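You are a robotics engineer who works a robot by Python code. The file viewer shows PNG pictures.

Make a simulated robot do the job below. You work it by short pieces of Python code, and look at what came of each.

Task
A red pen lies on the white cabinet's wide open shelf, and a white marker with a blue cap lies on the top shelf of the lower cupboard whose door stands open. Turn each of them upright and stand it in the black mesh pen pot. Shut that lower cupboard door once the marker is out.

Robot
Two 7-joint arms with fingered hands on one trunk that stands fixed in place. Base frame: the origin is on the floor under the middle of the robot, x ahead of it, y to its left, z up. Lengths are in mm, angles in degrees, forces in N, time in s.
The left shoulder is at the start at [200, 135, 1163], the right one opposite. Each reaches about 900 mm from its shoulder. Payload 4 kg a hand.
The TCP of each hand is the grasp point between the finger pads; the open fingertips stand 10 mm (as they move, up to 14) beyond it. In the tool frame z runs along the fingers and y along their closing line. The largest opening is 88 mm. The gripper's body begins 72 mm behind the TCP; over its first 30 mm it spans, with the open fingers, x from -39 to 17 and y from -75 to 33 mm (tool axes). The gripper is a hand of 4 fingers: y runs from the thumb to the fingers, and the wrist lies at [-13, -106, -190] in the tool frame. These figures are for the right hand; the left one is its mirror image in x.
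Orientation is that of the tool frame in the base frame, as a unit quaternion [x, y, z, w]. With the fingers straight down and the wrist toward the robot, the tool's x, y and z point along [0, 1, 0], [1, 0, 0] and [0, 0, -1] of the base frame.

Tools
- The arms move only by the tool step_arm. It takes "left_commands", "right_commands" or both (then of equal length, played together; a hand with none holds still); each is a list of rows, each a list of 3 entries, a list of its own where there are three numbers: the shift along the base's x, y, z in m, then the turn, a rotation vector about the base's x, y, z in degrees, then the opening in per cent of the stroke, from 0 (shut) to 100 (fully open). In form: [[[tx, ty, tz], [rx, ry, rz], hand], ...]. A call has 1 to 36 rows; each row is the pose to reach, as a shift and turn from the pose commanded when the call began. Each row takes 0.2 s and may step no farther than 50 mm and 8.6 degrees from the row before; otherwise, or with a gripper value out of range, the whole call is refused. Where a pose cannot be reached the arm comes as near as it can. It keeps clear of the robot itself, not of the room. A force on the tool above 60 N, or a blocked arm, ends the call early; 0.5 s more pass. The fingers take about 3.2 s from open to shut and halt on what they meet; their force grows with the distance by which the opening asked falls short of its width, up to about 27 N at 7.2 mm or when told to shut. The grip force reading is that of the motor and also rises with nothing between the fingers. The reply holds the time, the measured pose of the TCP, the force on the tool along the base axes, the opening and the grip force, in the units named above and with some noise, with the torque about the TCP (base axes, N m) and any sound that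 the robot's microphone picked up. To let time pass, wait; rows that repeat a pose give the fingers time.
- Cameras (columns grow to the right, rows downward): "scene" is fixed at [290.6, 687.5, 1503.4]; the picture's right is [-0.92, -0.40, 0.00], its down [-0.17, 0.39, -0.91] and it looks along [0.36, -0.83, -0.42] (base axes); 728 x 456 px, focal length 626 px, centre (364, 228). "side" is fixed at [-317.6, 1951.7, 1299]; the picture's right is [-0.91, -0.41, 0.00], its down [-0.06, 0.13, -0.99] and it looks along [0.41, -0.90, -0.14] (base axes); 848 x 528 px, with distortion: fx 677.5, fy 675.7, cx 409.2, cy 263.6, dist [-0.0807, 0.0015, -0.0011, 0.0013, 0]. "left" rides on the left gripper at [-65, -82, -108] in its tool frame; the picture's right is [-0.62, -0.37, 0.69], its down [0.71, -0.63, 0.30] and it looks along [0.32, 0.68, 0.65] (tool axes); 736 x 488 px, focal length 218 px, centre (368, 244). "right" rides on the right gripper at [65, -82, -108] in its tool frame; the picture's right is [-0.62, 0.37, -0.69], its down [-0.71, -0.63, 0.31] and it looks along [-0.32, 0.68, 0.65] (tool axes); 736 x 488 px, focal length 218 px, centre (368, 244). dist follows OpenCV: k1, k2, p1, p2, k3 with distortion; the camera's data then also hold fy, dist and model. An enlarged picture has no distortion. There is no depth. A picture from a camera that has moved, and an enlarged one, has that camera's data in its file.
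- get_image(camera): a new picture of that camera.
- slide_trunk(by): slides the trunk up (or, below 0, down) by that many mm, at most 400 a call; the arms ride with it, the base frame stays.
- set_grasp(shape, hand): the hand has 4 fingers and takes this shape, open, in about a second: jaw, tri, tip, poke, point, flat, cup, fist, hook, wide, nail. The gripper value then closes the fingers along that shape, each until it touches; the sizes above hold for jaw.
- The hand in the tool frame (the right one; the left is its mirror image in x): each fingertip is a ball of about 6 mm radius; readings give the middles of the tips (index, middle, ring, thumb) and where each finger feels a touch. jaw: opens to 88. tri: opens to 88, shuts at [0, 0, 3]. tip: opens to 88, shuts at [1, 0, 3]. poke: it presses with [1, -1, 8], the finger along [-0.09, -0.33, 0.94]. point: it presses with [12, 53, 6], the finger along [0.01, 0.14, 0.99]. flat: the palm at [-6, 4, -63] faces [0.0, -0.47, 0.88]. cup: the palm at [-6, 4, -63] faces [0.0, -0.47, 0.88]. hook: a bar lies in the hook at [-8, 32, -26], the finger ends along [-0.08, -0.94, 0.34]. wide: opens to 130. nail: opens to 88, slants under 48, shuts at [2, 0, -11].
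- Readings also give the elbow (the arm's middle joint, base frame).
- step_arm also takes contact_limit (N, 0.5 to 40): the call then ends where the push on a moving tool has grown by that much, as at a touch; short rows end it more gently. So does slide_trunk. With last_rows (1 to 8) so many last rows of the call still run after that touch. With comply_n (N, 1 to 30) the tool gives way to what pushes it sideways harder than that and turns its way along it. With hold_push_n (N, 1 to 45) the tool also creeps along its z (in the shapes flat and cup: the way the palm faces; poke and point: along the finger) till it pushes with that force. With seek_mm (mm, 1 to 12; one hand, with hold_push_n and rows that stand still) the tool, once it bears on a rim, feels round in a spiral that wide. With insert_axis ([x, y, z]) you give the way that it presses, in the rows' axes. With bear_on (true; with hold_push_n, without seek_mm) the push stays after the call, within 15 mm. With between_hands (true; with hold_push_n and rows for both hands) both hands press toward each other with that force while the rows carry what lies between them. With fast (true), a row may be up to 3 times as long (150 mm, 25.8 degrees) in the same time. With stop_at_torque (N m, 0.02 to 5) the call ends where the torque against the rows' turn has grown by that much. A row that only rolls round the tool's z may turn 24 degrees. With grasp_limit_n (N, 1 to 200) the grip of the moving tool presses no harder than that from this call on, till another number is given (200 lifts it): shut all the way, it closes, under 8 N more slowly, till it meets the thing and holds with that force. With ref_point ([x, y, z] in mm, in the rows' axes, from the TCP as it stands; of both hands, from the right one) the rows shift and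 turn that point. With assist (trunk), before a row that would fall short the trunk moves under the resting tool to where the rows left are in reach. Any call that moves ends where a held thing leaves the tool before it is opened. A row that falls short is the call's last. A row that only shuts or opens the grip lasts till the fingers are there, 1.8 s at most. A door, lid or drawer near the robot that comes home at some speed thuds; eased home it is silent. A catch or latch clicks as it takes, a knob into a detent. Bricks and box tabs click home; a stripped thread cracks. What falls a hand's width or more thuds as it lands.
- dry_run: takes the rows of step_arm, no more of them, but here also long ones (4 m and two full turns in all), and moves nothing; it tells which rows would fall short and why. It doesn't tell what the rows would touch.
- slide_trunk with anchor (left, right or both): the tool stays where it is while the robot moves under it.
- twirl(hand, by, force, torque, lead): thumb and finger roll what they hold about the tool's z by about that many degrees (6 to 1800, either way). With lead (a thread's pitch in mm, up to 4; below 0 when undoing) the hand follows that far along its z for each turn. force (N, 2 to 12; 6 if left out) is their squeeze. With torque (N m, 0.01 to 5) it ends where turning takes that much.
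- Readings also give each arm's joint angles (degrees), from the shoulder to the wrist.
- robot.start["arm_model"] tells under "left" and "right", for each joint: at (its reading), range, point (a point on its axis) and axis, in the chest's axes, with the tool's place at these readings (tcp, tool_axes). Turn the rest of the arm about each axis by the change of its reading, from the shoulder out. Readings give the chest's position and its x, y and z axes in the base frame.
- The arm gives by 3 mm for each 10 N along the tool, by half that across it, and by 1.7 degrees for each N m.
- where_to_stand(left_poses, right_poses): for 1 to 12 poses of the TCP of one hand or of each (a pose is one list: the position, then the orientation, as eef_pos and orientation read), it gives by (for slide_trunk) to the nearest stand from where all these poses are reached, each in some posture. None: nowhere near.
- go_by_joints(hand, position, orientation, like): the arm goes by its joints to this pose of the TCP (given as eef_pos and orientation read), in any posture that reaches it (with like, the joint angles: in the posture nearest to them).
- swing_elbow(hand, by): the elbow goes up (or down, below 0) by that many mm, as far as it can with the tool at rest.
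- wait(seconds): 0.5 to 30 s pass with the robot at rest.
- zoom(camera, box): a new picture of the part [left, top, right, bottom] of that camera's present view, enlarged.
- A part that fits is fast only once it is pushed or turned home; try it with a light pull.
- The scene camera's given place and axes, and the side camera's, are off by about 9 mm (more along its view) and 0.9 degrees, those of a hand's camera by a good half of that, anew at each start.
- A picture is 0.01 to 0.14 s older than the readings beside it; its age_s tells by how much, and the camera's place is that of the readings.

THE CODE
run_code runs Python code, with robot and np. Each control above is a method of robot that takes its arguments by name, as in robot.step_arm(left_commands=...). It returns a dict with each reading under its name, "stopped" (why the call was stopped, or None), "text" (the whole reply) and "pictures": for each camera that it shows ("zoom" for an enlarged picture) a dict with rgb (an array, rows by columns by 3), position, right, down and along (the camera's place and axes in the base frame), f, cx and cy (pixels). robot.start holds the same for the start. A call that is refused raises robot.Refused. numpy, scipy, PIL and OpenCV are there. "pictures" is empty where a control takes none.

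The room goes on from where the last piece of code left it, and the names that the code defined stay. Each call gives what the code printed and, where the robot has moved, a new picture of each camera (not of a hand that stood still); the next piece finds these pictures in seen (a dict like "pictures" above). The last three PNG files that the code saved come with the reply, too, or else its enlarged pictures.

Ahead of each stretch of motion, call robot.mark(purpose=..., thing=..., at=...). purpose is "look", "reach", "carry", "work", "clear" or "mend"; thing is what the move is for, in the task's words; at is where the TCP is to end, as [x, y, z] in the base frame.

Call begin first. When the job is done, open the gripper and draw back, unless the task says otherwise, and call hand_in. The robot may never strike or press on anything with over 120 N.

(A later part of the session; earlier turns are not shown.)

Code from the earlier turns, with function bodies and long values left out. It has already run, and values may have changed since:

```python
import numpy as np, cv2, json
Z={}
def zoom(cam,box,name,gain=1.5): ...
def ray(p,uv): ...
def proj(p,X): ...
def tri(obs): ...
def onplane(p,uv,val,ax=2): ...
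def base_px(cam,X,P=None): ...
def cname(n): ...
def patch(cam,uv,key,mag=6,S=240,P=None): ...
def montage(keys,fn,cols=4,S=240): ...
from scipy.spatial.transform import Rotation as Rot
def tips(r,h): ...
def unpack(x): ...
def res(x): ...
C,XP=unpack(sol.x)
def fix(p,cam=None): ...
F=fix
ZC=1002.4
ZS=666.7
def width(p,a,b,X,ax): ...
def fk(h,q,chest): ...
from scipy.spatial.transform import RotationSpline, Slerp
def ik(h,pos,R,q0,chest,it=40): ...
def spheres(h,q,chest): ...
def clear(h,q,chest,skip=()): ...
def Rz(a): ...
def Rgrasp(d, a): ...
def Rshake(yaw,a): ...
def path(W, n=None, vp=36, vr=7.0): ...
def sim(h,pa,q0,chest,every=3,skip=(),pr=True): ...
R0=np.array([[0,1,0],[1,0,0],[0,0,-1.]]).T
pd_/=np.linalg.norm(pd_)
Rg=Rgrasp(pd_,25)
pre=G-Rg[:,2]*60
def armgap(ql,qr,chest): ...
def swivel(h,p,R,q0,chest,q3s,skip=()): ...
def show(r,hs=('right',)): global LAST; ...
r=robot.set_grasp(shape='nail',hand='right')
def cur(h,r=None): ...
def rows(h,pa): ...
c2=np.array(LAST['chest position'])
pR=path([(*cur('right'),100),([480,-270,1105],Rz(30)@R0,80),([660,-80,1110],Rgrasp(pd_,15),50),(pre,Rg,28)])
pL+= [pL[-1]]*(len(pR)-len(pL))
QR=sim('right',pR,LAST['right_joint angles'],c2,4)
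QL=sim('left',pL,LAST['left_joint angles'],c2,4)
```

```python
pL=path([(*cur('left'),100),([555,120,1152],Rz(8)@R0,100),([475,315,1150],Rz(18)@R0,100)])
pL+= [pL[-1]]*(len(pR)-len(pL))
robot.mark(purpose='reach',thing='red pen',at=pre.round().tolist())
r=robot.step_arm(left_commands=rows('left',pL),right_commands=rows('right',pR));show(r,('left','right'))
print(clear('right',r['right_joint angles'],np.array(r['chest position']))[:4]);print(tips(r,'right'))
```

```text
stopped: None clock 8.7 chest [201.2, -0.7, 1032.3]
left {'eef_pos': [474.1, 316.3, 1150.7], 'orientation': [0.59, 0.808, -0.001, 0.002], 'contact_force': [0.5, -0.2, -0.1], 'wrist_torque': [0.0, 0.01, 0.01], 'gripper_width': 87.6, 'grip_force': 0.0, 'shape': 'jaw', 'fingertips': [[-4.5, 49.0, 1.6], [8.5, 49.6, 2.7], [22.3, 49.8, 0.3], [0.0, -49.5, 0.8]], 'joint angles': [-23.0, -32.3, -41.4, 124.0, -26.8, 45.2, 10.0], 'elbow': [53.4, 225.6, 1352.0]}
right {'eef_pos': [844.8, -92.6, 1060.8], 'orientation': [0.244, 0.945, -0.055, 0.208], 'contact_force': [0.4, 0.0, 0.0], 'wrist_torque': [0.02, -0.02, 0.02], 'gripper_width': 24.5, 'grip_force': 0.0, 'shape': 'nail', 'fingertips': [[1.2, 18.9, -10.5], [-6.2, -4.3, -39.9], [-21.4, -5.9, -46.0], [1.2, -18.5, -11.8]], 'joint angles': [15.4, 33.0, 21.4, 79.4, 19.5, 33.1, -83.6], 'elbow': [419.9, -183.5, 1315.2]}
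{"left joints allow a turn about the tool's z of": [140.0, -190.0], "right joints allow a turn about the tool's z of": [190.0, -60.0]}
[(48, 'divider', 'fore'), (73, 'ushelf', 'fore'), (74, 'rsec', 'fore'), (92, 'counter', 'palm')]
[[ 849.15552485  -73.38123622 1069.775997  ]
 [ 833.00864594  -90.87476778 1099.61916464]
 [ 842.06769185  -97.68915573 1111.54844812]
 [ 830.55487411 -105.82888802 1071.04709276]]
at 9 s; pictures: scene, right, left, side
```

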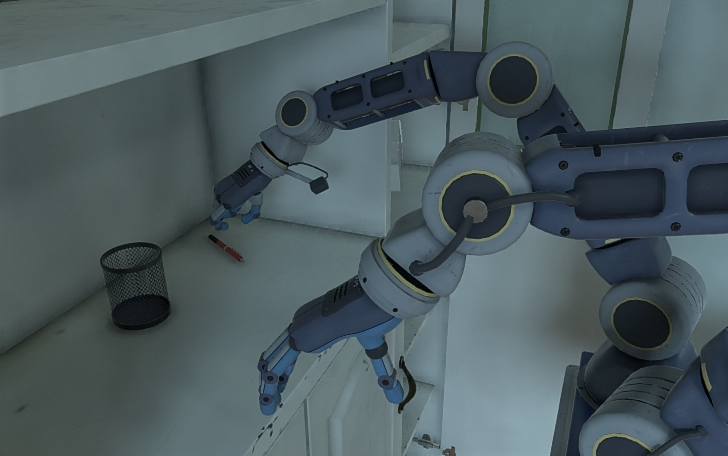

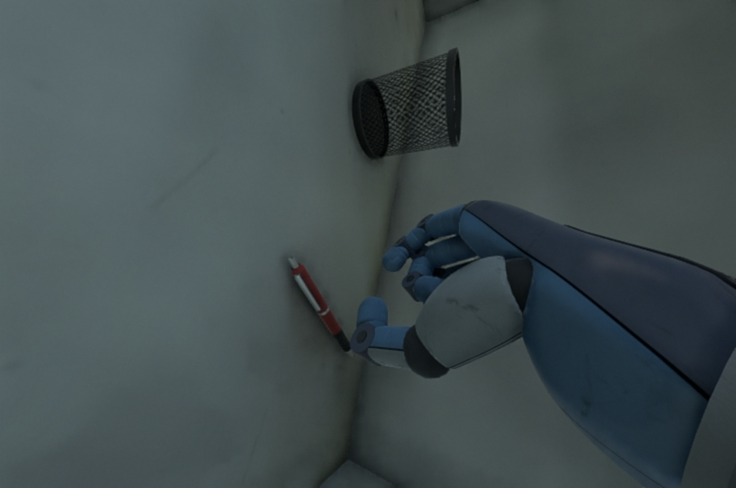

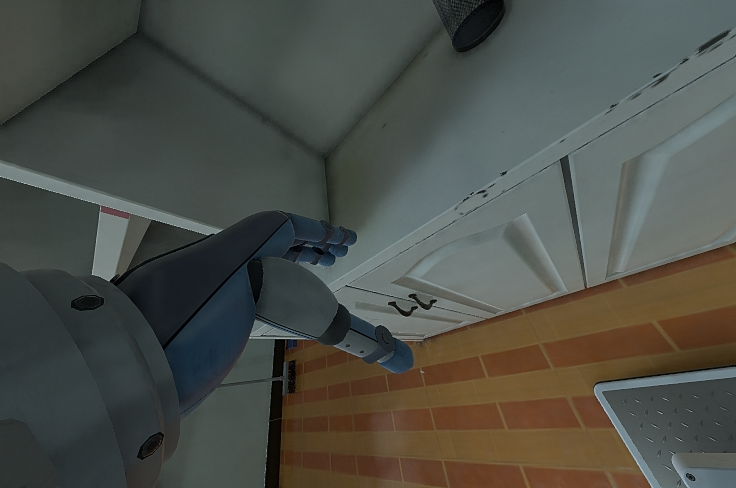

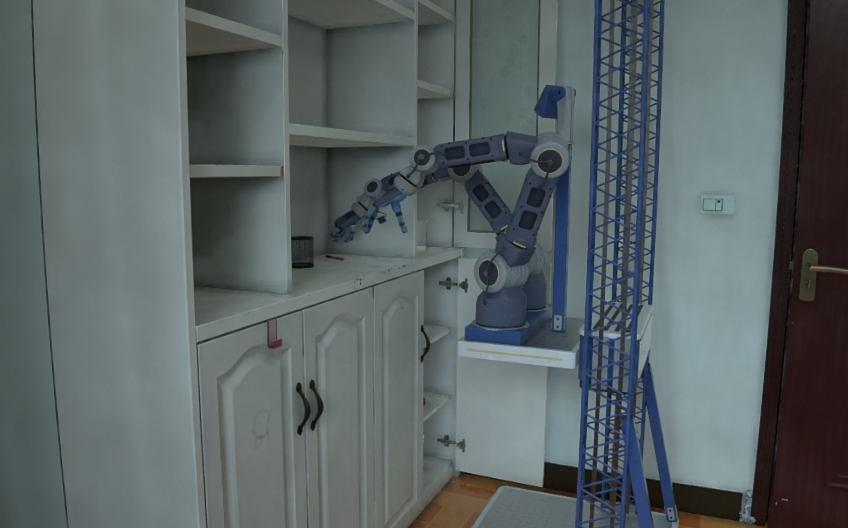

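```python
zoom('right',[260,230,440,370],'r_pen',2.2)
zoom('scene',[170,170,310,275],'sc_pen',1.8)
zoom('right',[320,35,500,170],'r_pot',2.2)
T=tips(LAST,'right')
for n in ['r_pen','sc_pen']:
    print(n,proj(F(n),T[[0,3]]).round(),proj(F(n),[XP['pen tip'],XP['pen btn']]).round())
```

```text
r_pen {'position': array([ 714.3, -113.3, 1132.9]), 'right': array([0.4143, 0.1924, 0.8896]), 'down': array([ 0.3732, -0.9274,  0.0268]), 'along': array([ 0.8301,  0.3209, -0.456 ]), 'f': 759.0, 'cx': 430.7, 'cy': 48.8, 'age_s': 0.017, 'rgb': (488, 736, 3)}
sc_pen {'position': array([ 290.6,  687.5, 1503.4]), 'right': array([-0.9178, -0.397 ,  0.    ]), 'down': array([-0.1682,  0.3888, -0.9058]), 'along': array([ 0.3596, -0.8314, -0.4236]), 'f': 2720.5, 'cx': 902.5, 'cy': 251.9, 'age_s': 0.033, 'rgb': (456, 728, 3)}
r_pot {'position': array([ 714.3, -113.3, 1132.9]), 'right': array([0.4143, 0.1924, 0.8896]), 'down': array([ 0.3732, -0.9274,  0.0268]), 'along': array([ 0.8301,  0.3209, -0.456 ]), 'f': 787.1, 'cx': 216.2, 'cy': 755.5, 'age_s': 0.017, 'rgb': (488, 736, 3)}
r_pen [[504. 108.]
 [436. 275.]] [[376. 440.]
 [156.  89.]]
sc_pen [[299. 247.]
 [389. 218.]] [[217. 272.]
 [382. 395.]]
at 9 s; pictures: r_pen.png, sc_pen.png, r_pot.png
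```

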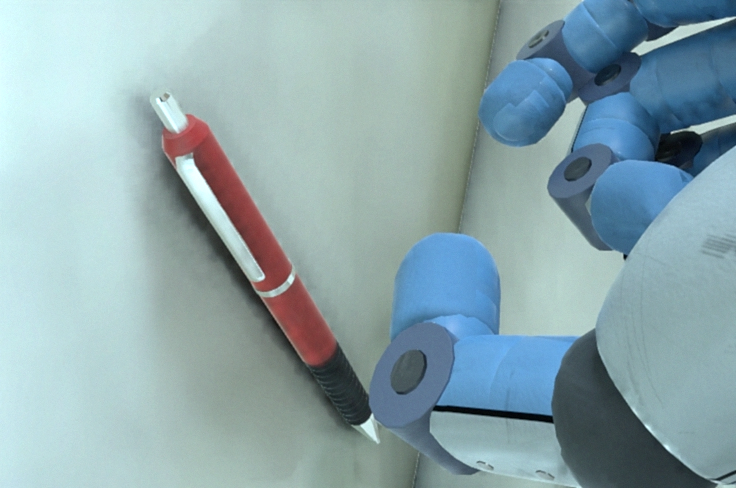

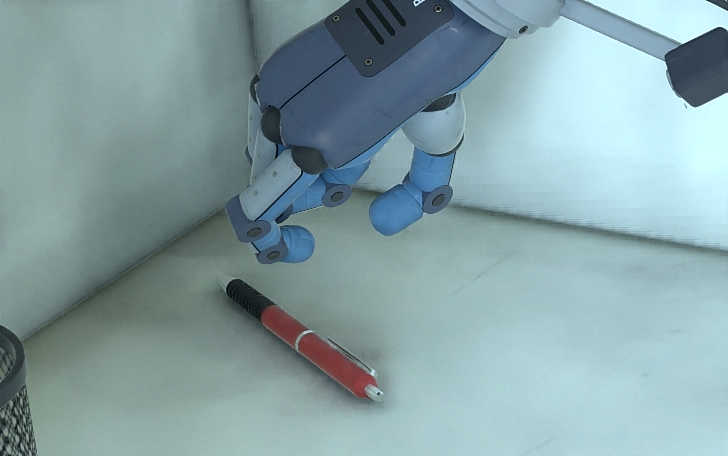

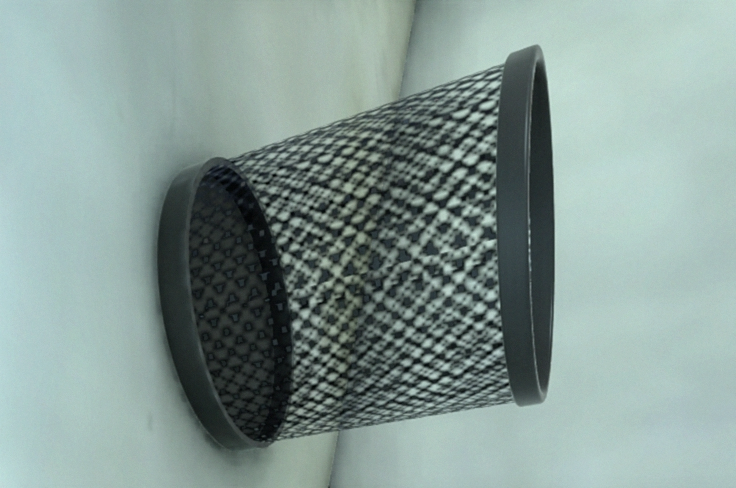

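```python
t_,e1=tri([(F('r_pen'),(379,443)),(F('sc_pen'),(216,272))]);b_,e2=tri([(F('r_pen'),(161,96)),(F('sc_pen'),(380,396))]);print(t_,e1,b_,e2)
print('pot rim',tri([(F('sc_pot'),(188,181)),(F('sd_shelf'),(267,360)),(F('r_pot'),(541,240))]))
pd_=t_-b_;pd_[2]=0;pd_/=np.linalg.norm(pd_);Rg=Rgrasp(pd_,25)
PIN=np.array([1.2,0.2,-11.1])
g=t_-pd_*83;g[2]=ZC+7+5
tcp=g-Rg@PIN;print(g,tcp)
pa=path([(*cur('right'),28),(tcp,Rg,26)],vp=18)
sim('right',pa,LAST['right_joint angles'],c2,10)
robot.mark(purpose='reach',thing='red pen',at=tcp.round().tolist())
r=robot.step_arm(right_commands=rows('right',pa));show(r);print(tips(r,'right'))
zoom('right',[300,210,480,340],'r_pen2',2.2)
zoom('scene',[170,190,292,266],'sc_pen2',1.8)
```

```text
[ 949.6 -150.9 1007.2] [0.4, 0.4] [ 826.7  -82.4 1007. ] [0.5, 0.5]
pot rim (array([ 881.8,  102.8, 1098.6]), [0.6, 0.7, 0.5])
[ 877.10066666 -110.49150257 1014.4       ] [ 882.05085065 -113.47952311 1004.84712548]
0 [ 848.  -94. 1056.] [ 15.  34.  21.  79.  19.  33. -84.] err 0.1 elb [ 426. -184. 1312.] [(44, 'divider', 'fore'), (71, 'rsec', 'fore')]
5 [ 882. -113. 1005.] [ 16.  43.  22.  73.  19.  31. -87.] err 0.0 elb [ 463. -197. 1274.] [(23, 'divider', 'fore'), (34, 'counter', 'palm')]
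stopped: None clock 10.4 chest [201.2, -0.7, 1032.3]
right {'eef_pos': [881.3, -113.0, 1005.5], 'orientation': [0.245, 0.945, -0.052, 0.211], 'contact_force': [0.4, -0.1, 0.2], 'wrist_torque': [0.01, 0.03, 0.01], 'gripper_width': 23.3, 'grip_force': 0.0, 'shape': 'nail', 'fingertips': [[2.6, 17.7, -9.8], [-6.2, -4.3, -39.9], [-21.4, -5.9, -46.0], [1.7, -18.1, -12.8]], 'joint angles': [16.8, 42.4, 22.4, 73.7, 19.0, 30.6, -87.7], 'elbow': [464.4, -198.6, 1278.5]}
{"right joints allow a turn about the tool's z of": [180.0, -50.0]}
[[ 884.16809127  -94.39761316 1013.36226788]
 [ 869.22811117 -111.45036345 1044.24026493]
 [ 878.19844453 -118.32280493 1056.20323561]
 [ 866.40232636 -125.49949414 1016.27784609]]
r_pen2 {'position': array([ 750.5, -133.8, 1075.2]), 'right': array([0.4108, 0.1879, 0.8921]), 'down': array([ 0.371 , -0.9283,  0.0247]), 'along': array([ 0.8328,  0.3208, -0.451 ]), 'f': 817.4, 'cx': 285.4, 'cy': 127.6, 'age_s': 0.017, 'rgb': (488, 736, 3)}
sc_pen2 {'position': array([ 290.6,  687.5, 1503.4]), 'right': array([-0.9178, -0.397 ,  0.    ]), 'down': array([-0.1682,  0.3888, -0.9058]), 'along': array([ 0.3596, -0.8314, -0.4236]), 'f': 3738.0, 'cx': 1157.6, 'cy': 228.0, 'age_s': 0.034, 'rgb': (456, 728, 3)}
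at 10 s; pictures: scene, right, side, r_pen2.png, sc_pen2.png
```

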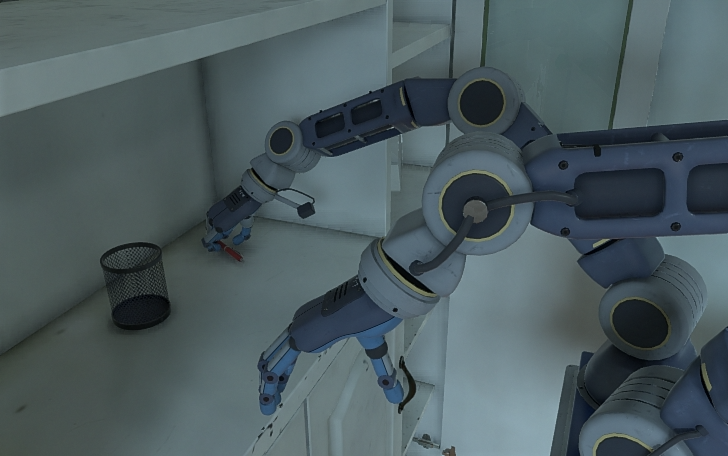

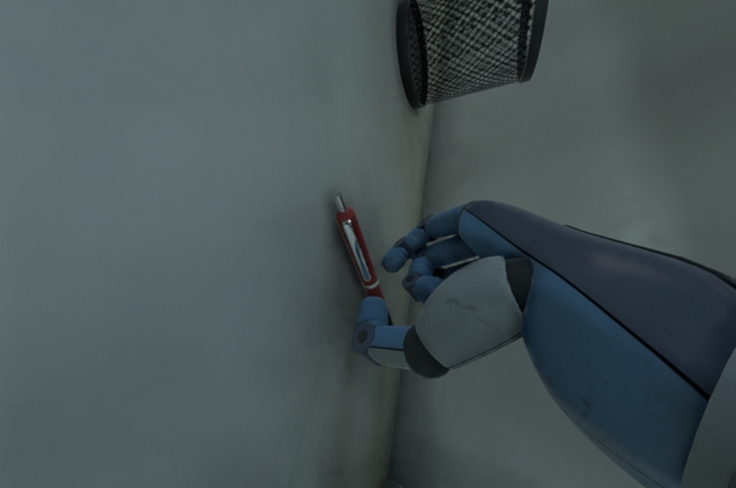

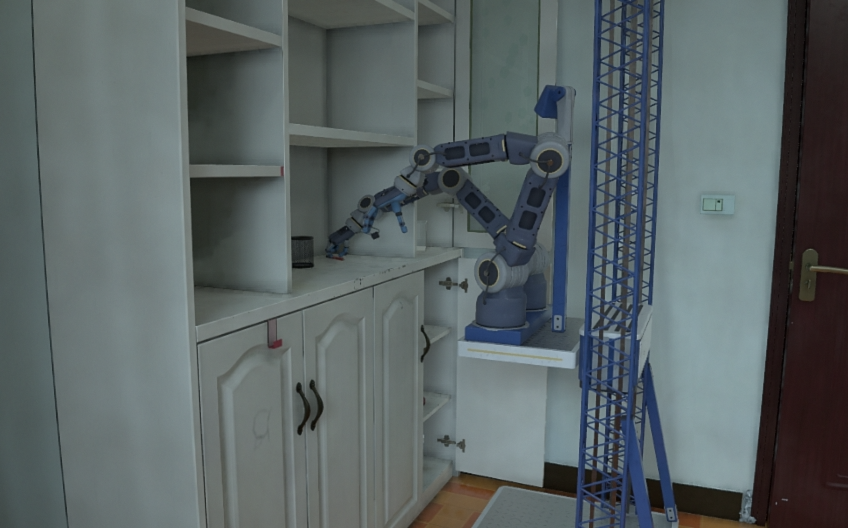

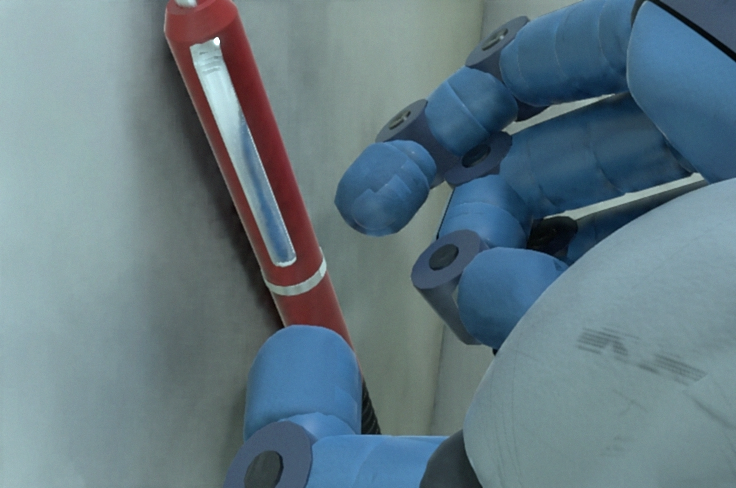

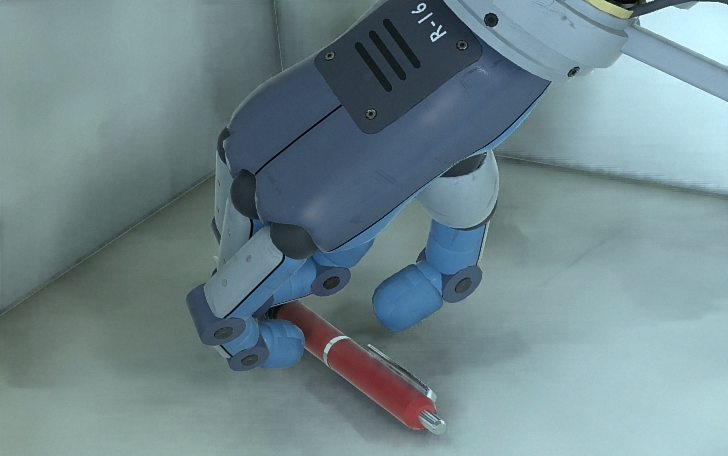

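```python
robot.mark(purpose='reach',thing='red pen',at=[885,-115,1001])
d=(pd_*0.002).tolist()
r=robot.step_arm(right_commands=[[d,[0,0,0],26]]*4,hold_push_n=3);show(r);print(tips(r,'right')[[0,3]])
if r['right_contact_force'][2]>1.5:
    r=robot.step_arm(right_commands=[[[0,0,0],[0,0,0],0]]*3,hold_push_n=3,grasp_limit_n=5);show(r);print(tips(r,'right')[[0,3]])
print(r['text'][:300])
zoom('right',[300,210,480,340],'r_pen2',2.2)
zoom('scene',[170,190,292,266],'sc_pen2',1.8)
```

```text
stopped: None clock 11.5 chest [201.3, -0.7, 1032.3]
right {'eef_pos': [885.0, -116.5, 1000.9], 'orientation': [0.245, 0.945, -0.052, 0.211], 'contact_force': [-0.6, 0.2, 0.5], 'mean force': [0.25, -0.09, -0.18], 'wrist_torque': [-0.01, 0.0, -0.03], 'gripper_width': 23.3, 'grip_force': 0.2, 'shape': 'nail', 'fingertips': [[2.6, 17.7, -9.8], [-6.2, -4.3, -39.9], [-21.4, -5.9, -46.0], [1.7, -18.1, -12.8]], 'joint angles': [16.8, 43.2, 22.4, 73.1, 18.9, 30.5, -87.9], 'elbow': [462.7, -203.5, 1270.9]}
{"right joints allow a turn about the tool's z of": [170.0, -50.0]}
[[ 887.86809127  -97.89761316 1008.76226788]
 [ 870.10232636 -128.99949414 1011.67784609]]
clock: 11.5
left_eef_pos: [474.2, 316.3, 1150.8]
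left_orientation: [0.59, 0.808, -0.001, 0.001]
left_contact_force: [0.9, 0.1, -0.4]
left_mean force: [-0.01, 0.02, 0.15]
left_wrist_torque: [0.01, 0.0, 0.0]
left_gripper_width: 87.6
left_grip_force: 0.1
left_shape: jaw
left_fingertips: [[-4.5, 49.0, 1
r_pen2 {'position': array([ 752.4, -136. , 1071.5]), 'right': array([0.409 , 0.1897, 0.8927]), 'down': array([ 0.3738, -0.9272,  0.0258]), 'along': array([ 0.8325,  0.3232, -0.45  ]), 'f': 817.4, 'cx': 285.4, 'cy': 127.6, 'age_s': 0.039, 'rgb': (488, 736, 3)}
sc_pen2 {'position': array([ 290.6,  687.5, 1503.4]), 'right': array([-0.9178, -0.397 ,  0.    ]), 'down': array([-0.1682,  0.3888, -0.9058]), 'along': array([ 0.3596, -0.8314, -0.4236]), 'f': 3738.0, 'cx': 1157.6, 'cy': 228.0, 'age_s': 0.023, 'rgb': (456, 728, 3)}
at 12 s; pictures: scene, right, side, r_pen2.png, sc_pen2.png
```

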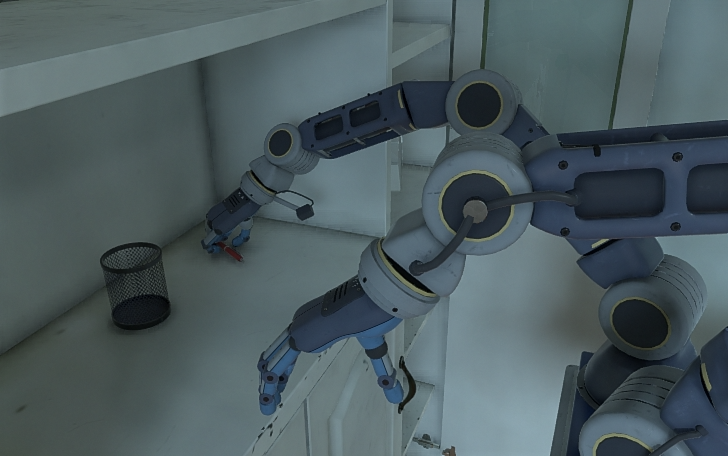

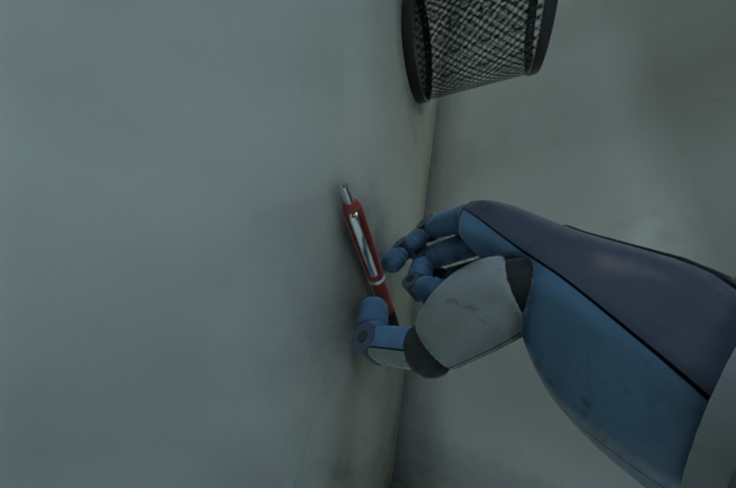

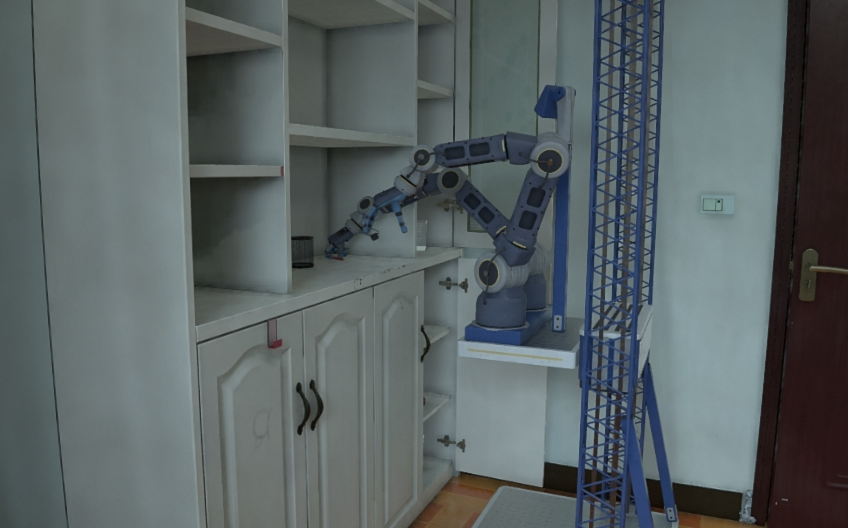

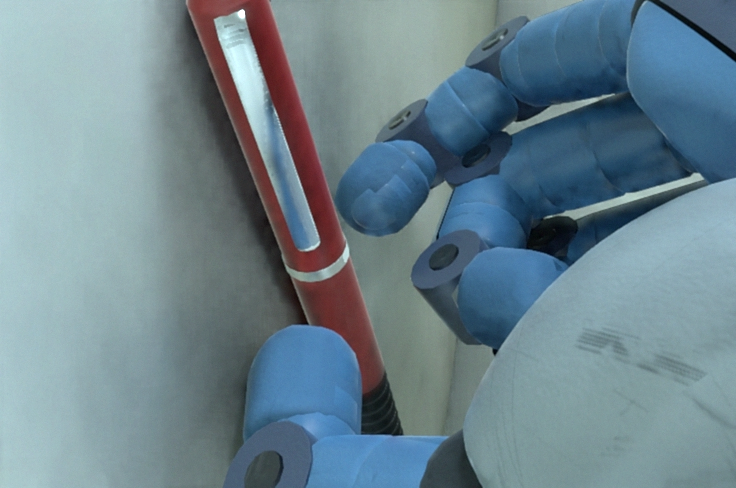

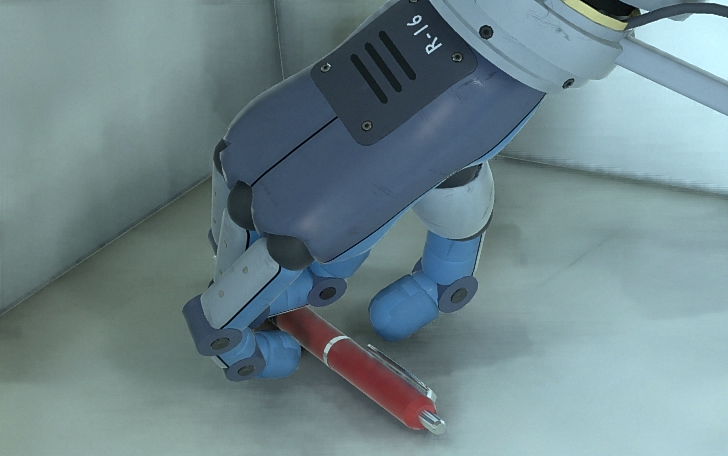

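```python
d=(-pd_*0.0015+Rg[:,1]*0.001).tolist()
r=robot.step_arm(right_commands=[[d,[0,0,0],26]]*5,hold_push_n=3);show(r);print(tips(r,'right')[[0,3]])
if r['right_contact_force'][2]>1.3 or r['right_mean force'][2]>1.0:
    r=robot.step_arm(right_commands=[[[0,0,0],[0,0,0],0]]*3,hold_push_n=3,grasp_limit_n=5);show(r);print(tips(r,'right')[[0,3]])
zoom('right',[300,210,480,340],'r_pen2',2.2)
zoom('scene',[170,190,292,266],'sc_pen2',1.8)
```

```text
stopped: None clock 12.7 chest [201.2, -0.7, 1032.4]
right {'eef_pos': [885.4, -115.4, 997.7], 'orientation': [0.246, 0.944, -0.051, 0.212], 'contact_force': [0.3, -1.1, 3.9], 'mean force': [-0.17, 0.13, 1.16], 'wrist_torque': [0.03, -0.01, -0.02], 'gripper_width': 23.6, 'grip_force': 0.0, 'shape': 'nail', 'fingertips': [[2.2, 18.1, -11.2], [-6.2, -4.3, -39.9], [-21.4, -5.9, -46.0], [1.7, -18.1, -12.8]], 'touch': [[5.1, 14.5, -4.4], None, None, None], 'joint angles': [16.9, 43.6, 22.6, 73.1, 19.0, 30.1, -88.1], 'elbow': [464.2, -202.5, 1271.2]}
{"right joints allow a turn about the tool's z of": [170.0, -50.0]}
[[ 888.26415692  -96.36323998 1007.04282469]
 [ 870.44792018 -127.8902816  1008.41299093]]
stopped: None clock 15.0 chest [201.1, -0.7, 1032.4]
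right {'eef_pos': [885.3, -115.3, 998.0], 'orientation': [0.245, 0.945, -0.052, 0.211], 'contact_force': [-1.4, -0.2, 3.6], 'mean force': [-0.72, 0.25, 3.43], 'wrist_torque': [0.04, 0.06, 0.01], 'gripper_width': 4.9, 'grip_force': 4.7, 'shape': 'nail', 'fingertips': [[3.2, 5.3, -11.3], [-7.7, -3.5, -46.6], [-20.8, -6.7, -52.0], [1.7, -13.7, -11.9]], 'touch': [[2.1, 0.4, -6.7], None, None, [2.3, -9.9, -9.4]], 'joint angles': [16.7, 43.6, 22.5, 72.9, 18.9, 30.3, -88.0], 'elbow': [464.8, -200.7, 1266.2]}
{"right joints allow a turn about the tool's z of": [170.0, -50.0]}
[[ 881.12142871 -106.97534898 1006.90279323]
 [ 872.87159991 -124.13281068 1007.98530554]]
r_pen2 {'position': array([ 753.9, -136.2, 1068.7]), 'right': array([0.4102, 0.1872, 0.8926]), 'down': array([ 0.3717, -0.9281,  0.0237]), 'along': array([ 0.8328,  0.322 , -0.4503]), 'f': 817.4, 'cx': 285.4, 'cy': 127.6, 'age_s': 0.021, 'rgb': (488, 736, 3)}
sc_pen2 {'position': array([ 290.6,  687.5, 1503.4]), 'right': array([-0.9178, -0.397 ,  0.    ]), 'down': array([-0.1682,  0.3888, -0.9058]), 'along': array([ 0.3596, -0.8314, -0.4236]), 'f': 3738.0, 'cx': 1157.6, 'cy': 228.0, 'age_s': 0.038, 'rgb': (456, 728, 3)}
at 15 s; pictures: scene, right, side, r_pen2.png, sc_pen2.png
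```

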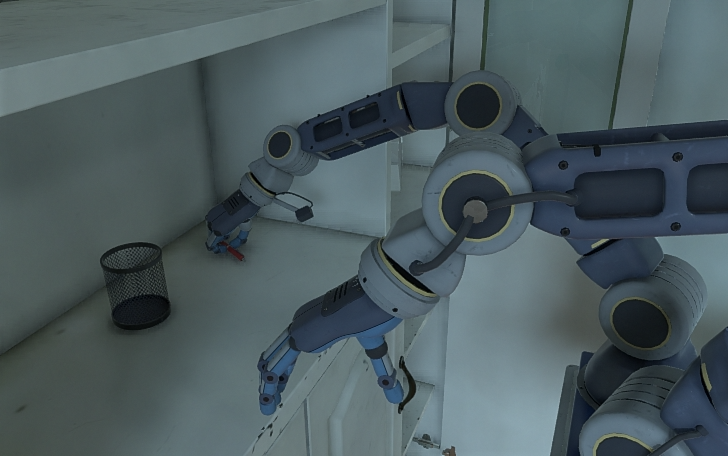

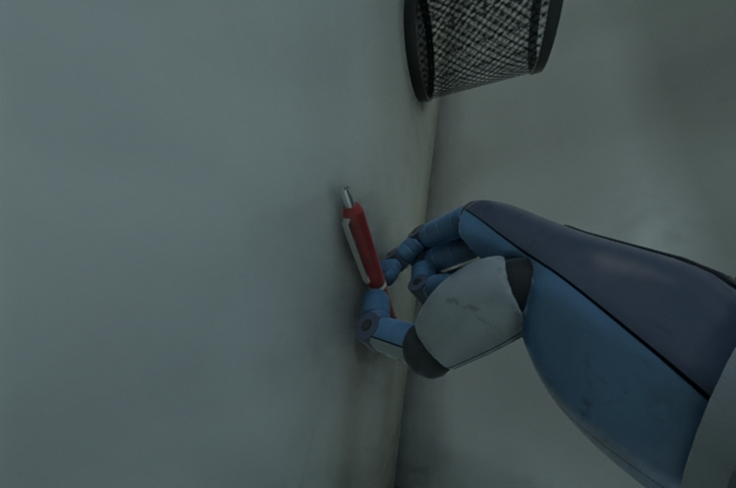

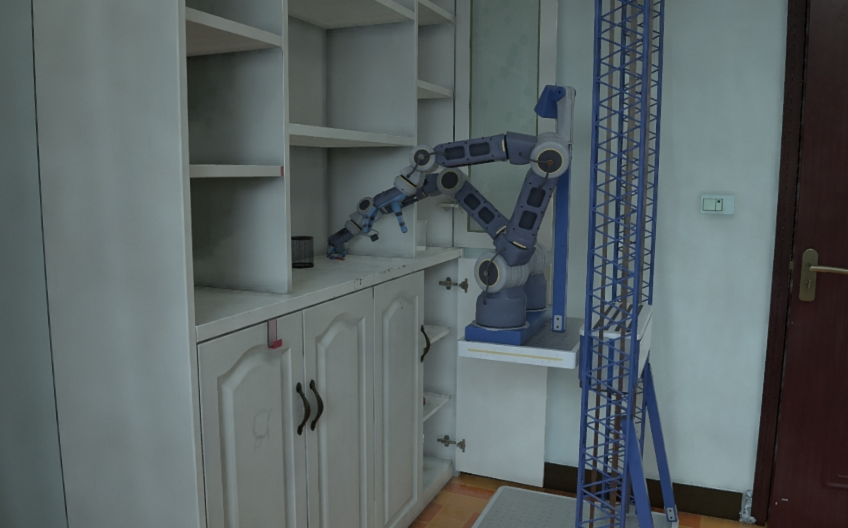

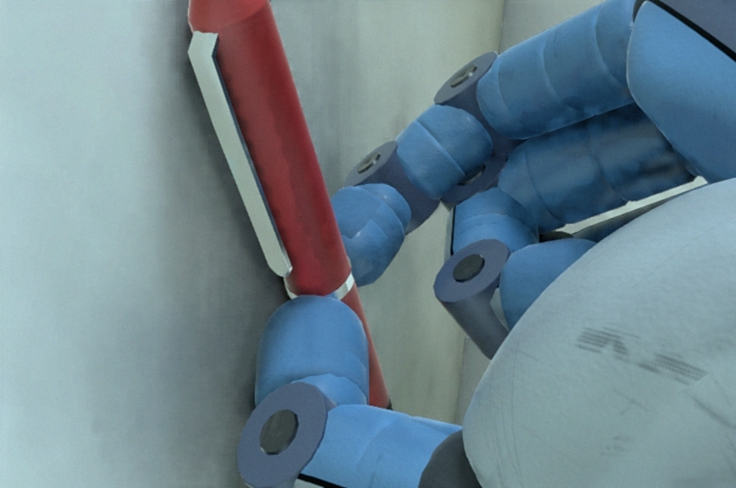

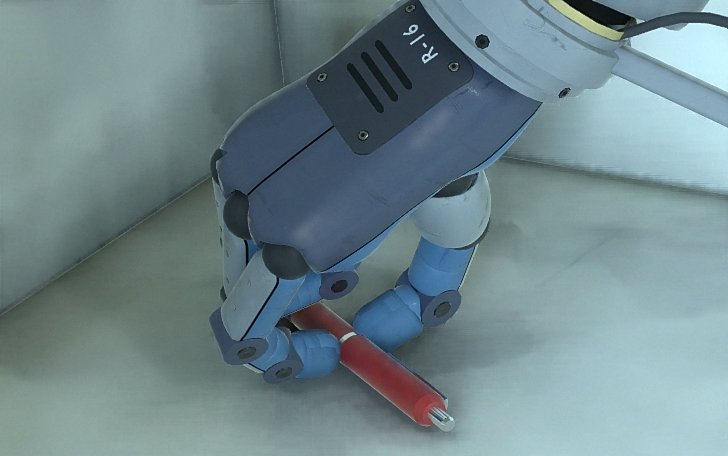

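```python
robot.mark(purpose='carry',thing='red pen',at=[885,-115,1038])
r=robot.step_arm(right_commands=[[[0,0,0.008*i],[0,0,0],0] for i in range(1,6)]);show(r);print(tips(r,'right')[[0,3]])
zoom('right',[290,170,530,360],'r_pen2',2.2)
zoom('scene',[170,180,292,256],'sc_pen2',1.8)
```

```text
stopped: None clock 16.5 chest [201.2, -0.7, 1032.3]
right {'eef_pos': [885.2, -115.7, 1036.6], 'orientation': [0.245, 0.945, -0.052, 0.211], 'contact_force': [0.8, 1.4, 0.9], 'wrist_torque': [-0.01, 0.0, 0.01], 'gripper_width': 5.0, 'grip_force': 3.2, 'shape': 'nail', 'fingertips': [[1.9, 5.5, -10.2], [-7.3, -2.3, -45.9], [-21.1, -5.6, -52.1], [1.7, -13.7, -11.9]], 'touch': [[3.1, 1.4, -8.8], None, None, [1.7, -9.0, -11.0]], 'joint angles': [15.8, 41.3, 21.2, 69.5, 17.9, 35.4, -85.0], 'elbow': [457.4, -192.6, 1282.0]}
{"right joints allow a turn about the tool's z of": [170.0, -40.0]}
[[ 882.55718407 -107.99548984 1045.05908075]
 [ 872.77159991 -124.53281068 1046.58530554]]
r_pen2 {'position': array([ 753.8, -136.1, 1105.3]), 'right': array([0.4092, 0.1884, 0.8928]), 'down': array([ 0.3718, -0.928 ,  0.0254]), 'along': array([ 0.8332,  0.3216, -0.4498]), 'f': 559.3, 'cx': 260.1, 'cy': 190.1, 'age_s': 0.044, 'rgb': (488, 736, 3)}
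sc_pen2 {'position': array([ 290.6,  687.5, 1503.4]), 'right': array([-0.9178, -0.397 ,  0.    ]), 'down': array([-0.1682,  0.3888, -0.9058]), 'along': array([ 0.3596, -0.8314, -0.4236]), 'f': 3738.0, 'cx': 1157.6, 'cy': 287.7, 'age_s': 0.028, 'rgb': (456, 728, 3)}
at 16 s; pictures: scene, right, side, r_pen2.png, sc_pen2.png
```

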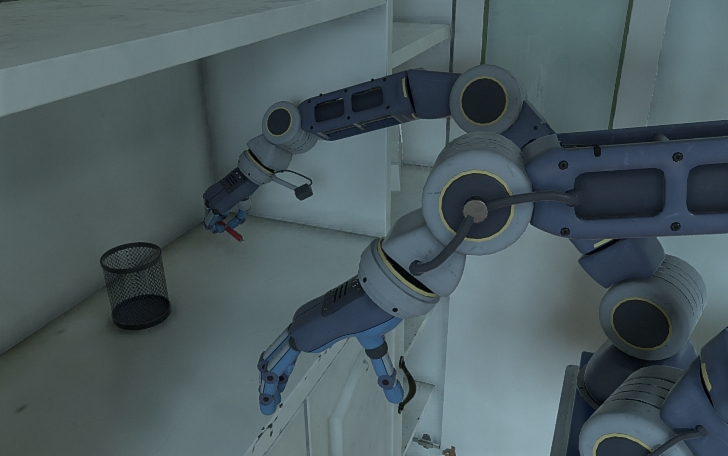

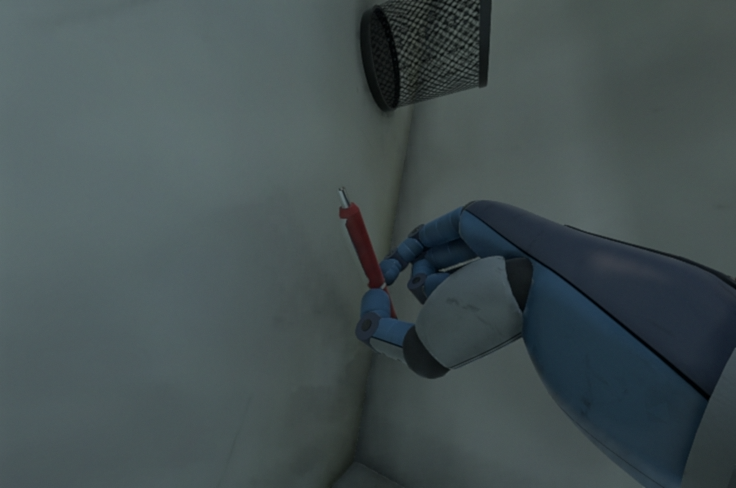

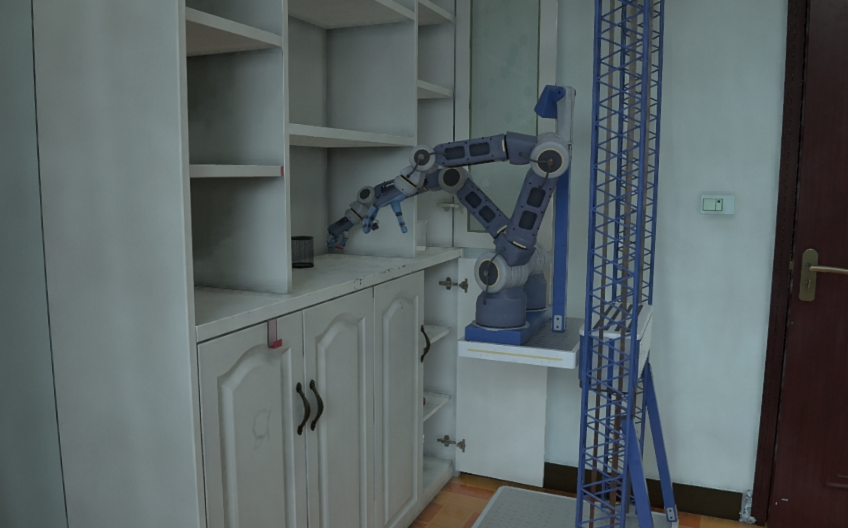

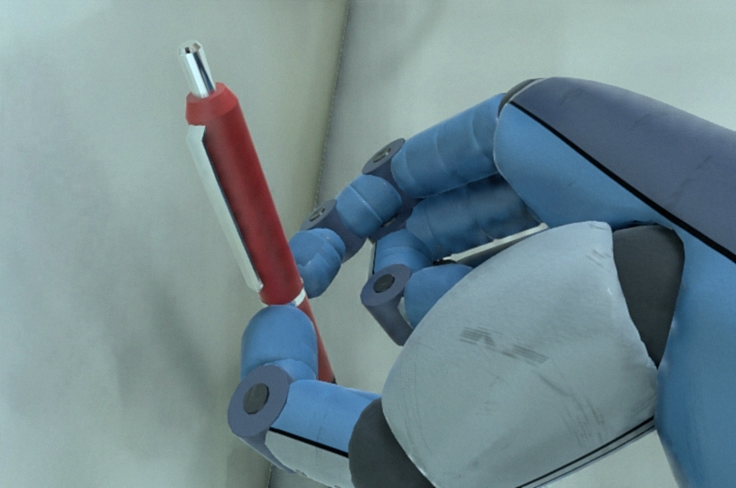

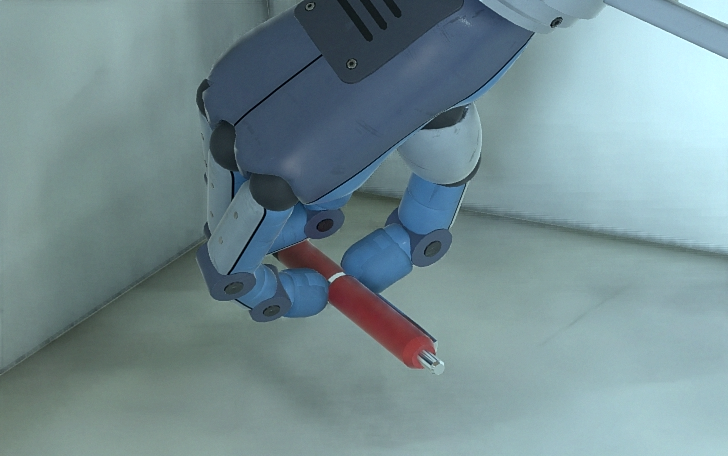

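```python
p,R=cur('right')
b_,e=tri([(F('r_pen2'),(191,49)),(F('sc_pen2'),(440,368))]);m_,e2=tri([(F('r_pen2'),(288,298)),(F('sc_pen2'),(333,285))])
bt=R.T@(b_-p);mt=R.T@(m_-p);print(bt,e,mt,e2)
PINp=np.array([2.4,-3.8,-9.9]);dt=PINp-bt;Lb=np.linalg.norm(dt);dt/=Lb;print(dt,Lb,R@dt)
tipt=bt+dt*141
POT=np.array([881.5,103.5,1099])
def upright(Rn,dt):
    v=Rn@dt;ax=np.cross(v,[0,0,-1.]);an=np.arcsin(np.linalg.norm(ax))
    return Rot.from_rotvec(ax/np.linalg.norm(ax)*an).as_matrix()@Rn
Ru=upright(Rshake(92,25),dt)
top=np.array([POT[0],POT[1],1099+18])-Ru@tipt;print(top)
sl=Slerp([0,1],Rot.from_matrix([R,Ru]))
pa=path([(p,R,0),([870,-55,1110],sl(.22).as_matrix(),0),([865,25,1178],sl(.62).as_matrix(),0),(top,Ru,0)],vp=25,vr=6)
Q=sim('right',pa,LAST['right_joint angles'],c2,2)
print([(x+Rr@tipt).round().tolist() for x,Rr,g in pa[::2]])
print([int(armgap(LAST['left_joint angles'],b,c2)) for b in Q])
print(robot.dry_run(right_commands=rows('right',pa))['text'])
```

```text
[ 59.07154582  -2.99871685 -34.08959036] [0.1, 0.1] [  2.53131739  -2.7894384  -10.03551023] [0.7, 0.7]
[-0.9196434  -0.01300291  0.39253909] 61.62339200967637 [ 0.86760007 -0.49606233  0.03452944]
[ 885.09344038  111.79269679 1190.33273785]
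0 [ 884. -111. 1043.] [ 15.  41.  21.  68.  18.  37. -83.] err 0.1 elb [ 458. -192. 1281.] [(25, 'divider', 'fore'), (51, 'rsec', 'fore')]
2 [ 876.  -86. 1075.] [ 13.  40.  20.  64.  21.  43. -74.] err 0.0 elb [ 455. -182. 1286.] [(36, 'divider', 'fore'), (62, 'rsec', 'fore')]
4 [ 870.  -57. 1108.] [ 11.  40.  19.  59.  24.  49. -62.] err 0.0 elb [ 456. -173. 1286.] [(45, 'divider', 'fore'), (57, 'ushelf', 'fore')]
6 [ 868.  -32. 1134.] [ 10.  41.  18.  54.  27.  53. -51.] err 0.0 elb [ 461. -168. 1281.] [(49, 'ushelf', 'fore'), (51, 'divider', 'fore')]
8 [ 866.  -10. 1156.] [  9.  42.  18.  51.  31.  56. -41.] err 0.0 elb [ 465. -165. 1278.] [(43, 'ushelf', 'wrist'), (54, 'divider', 'fore')]
10 [ 865.   11. 1172.] [  8.  42.  19.  50.  35.  55. -32.] err 0.0 elb [ 466. -163. 1277.] [(42, 'ushelf', 'wrist'), (57, 'divider', 'fore')]
12 [ 865.   34. 1180.] [  8.  42.  20.  52.  40.  52. -25.] err 0.0 elb [ 465. -161. 1278.] [(49, 'ushelf', 'fore'), (62, 'divider', 'fore')]
14 [ 869.   59. 1185.] [  8.  42.  21.  55.  45.  48. -18.] err 0.0 elb [ 466. -158. 1278.] [(57, 'ushelf', 'fore'), (67, 'back', 'palm')]
16 [ 876.   85. 1189.] [  7.  43.  23.  57.  50.  43. -12.] err 0.0 elb [ 468. -154. 1275.] [(62, 'back', 'palm'), (65, 'ushelf', 'fore')]
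18 [ 884.  107. 1190.] [ 6. 43. 24. 59. 55. 38. -8.] err 0.0 elb [ 472. -149. 1272.] [(57, 'back', 'palm'), (73, 'ushelf', 'fore')]
19 [ 885.  112. 1190.] [ 6. 44. 25. 59. 56. 37. -7.] err 0.1 elb [ 473. -148. 1271.] [(56, 'back', 'palm'), (75, 'ushelf', 'fore')]
[[945.0, -151.0, 1052.0], [935.0, -131.0, 1074.0], [924.0, -105.0, 1095.0], [915.0, -82.0, 1107.0], [906.0, -59.0, 1118.0], [897.0, -34.0, 1123.0], [888.0, -4.0, 1121.0], [883.0, 29.0, 1119.0], [881.0, 65.0, 1118.0], [881.0, 97.0, 1117.0]]
[149, 149, 149, 149, 149, 149, 149, 149, 149, 149, 149, 149, 149, 149, 149, 149, 149, 149, 149, 149]
every row is in reach
right fingertips at the last pose, as now bent (base frame): [[892.0, 104.0, 1196.0], [886.0, 67.0, 1201.0], [883.0, 56.0, 1191.0], [873.0, 101.0, 1196.0]]
at 16 s; pictures: scene, side
```

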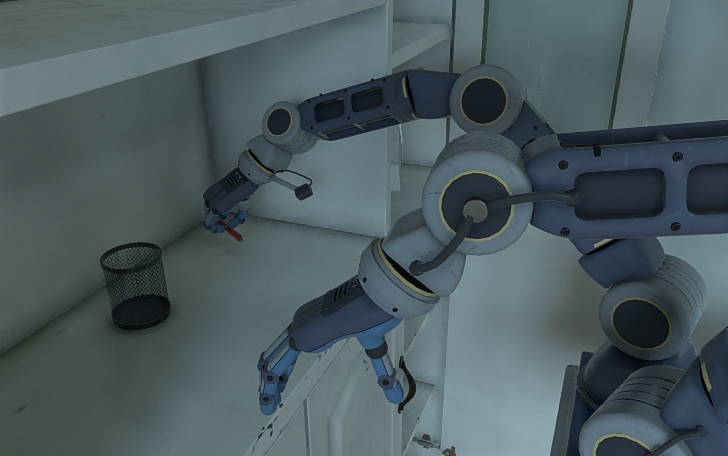

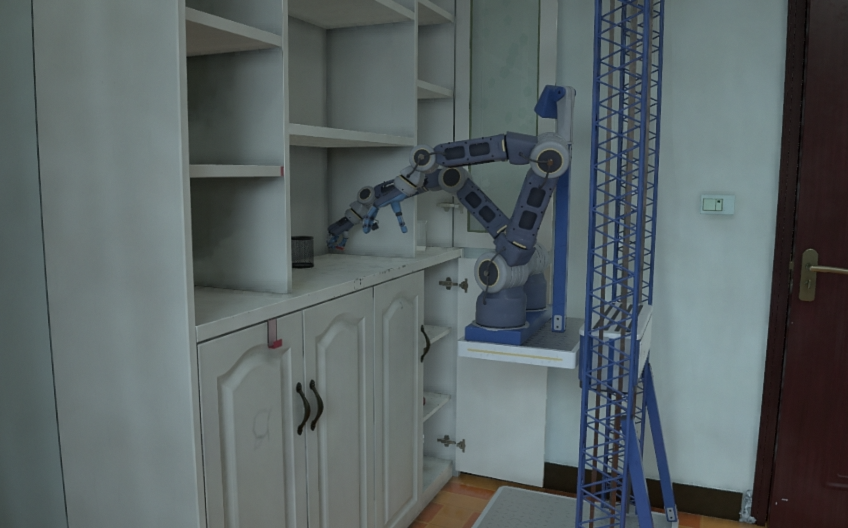

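```python
robot.mark(purpose='carry',thing='red pen',at=top.round().tolist())
r=robot.step_arm(right_commands=rows('right',pa));show(r)
zoom('scene',[40,130,260,340],'sc_a',1.9)
zoom('right',[290,150,560,420],'r_a',2.2)
zoom('side',[260,170,402,280],'sd_a',1.9)
```

```text
stopped: None clock 20.8 chest [201.2, 1.0, 1032.4]
right {'eef_pos': [885.8, 112.4, 1189.8], 'orientation': [0.578, 0.603, 0.384, -0.394], 'contact_force': [-0.3, -0.6, -0.9], 'wrist_torque': [-0.05, -0.02, -0.02], 'gripper_width': 5.1, 'grip_force': 3.0, 'shape': 'nail', 'fingertips': [[1.9, 5.5, -10.2], [-7.3, -2.3, -45.9], [-21.1, -5.6, -52.1], [2.0, -13.0, -11.9]], 'touch': [[3.5, 1.0, -8.2], None, None, [2.6, -9.6, -10.3]], 'joint angles': [5.9, 43.9, 25.3, 58.8, 54.9, 36.8, -6.3], 'elbow': [475.1, -147.0, 1268.8]}
{"right joints allow a turn about the tool's z of": [40.0, -60.0]}
sc_a {'position': array([ 290.6,  687.5, 1503.4]), 'right': array([-0.9178, -0.397 ,  0.    ]), 'down': array([-0.1682,  0.3888, -0.9058]), 'along': array([ 0.3596, -0.8314, -0.4236]), 'f': 1360.2, 'cx': 790.4, 'cy': 212.8, 'age_s': 0.03, 'rgb': (456, 728, 3)}
r_a {'position': array([ 806.7,   35.7, 1290.2]), 'right': array([ 0.4026, -0.8671, -0.2936]), 'down': array([-0.6226, -0.0243, -0.7821]), 'along': array([ 0.671 ,  0.4977, -0.5496]), 'f': 393.6, 'cx': 265.0, 'cy': 169.9, 'age_s': 0.047, 'rgb': (488, 736, 3)}
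sd_a {'position': array([-317.6, 1951.7, 1299. ]), 'right': array([-0.911 , -0.4125,  0.    ]), 'down': array([-0.0567,  0.1252, -0.9905]), 'along': array([ 0.4086, -0.9023, -0.1375]), 'f': 3217.7, 'cx': 797.6, 'cy': 448.2, 'age_s': 0.034, 'rgb': (527, 848, 3)}
at 21 s; pictures: scene, right, side, sc_a.png, r_a.png, sd_a.png
```

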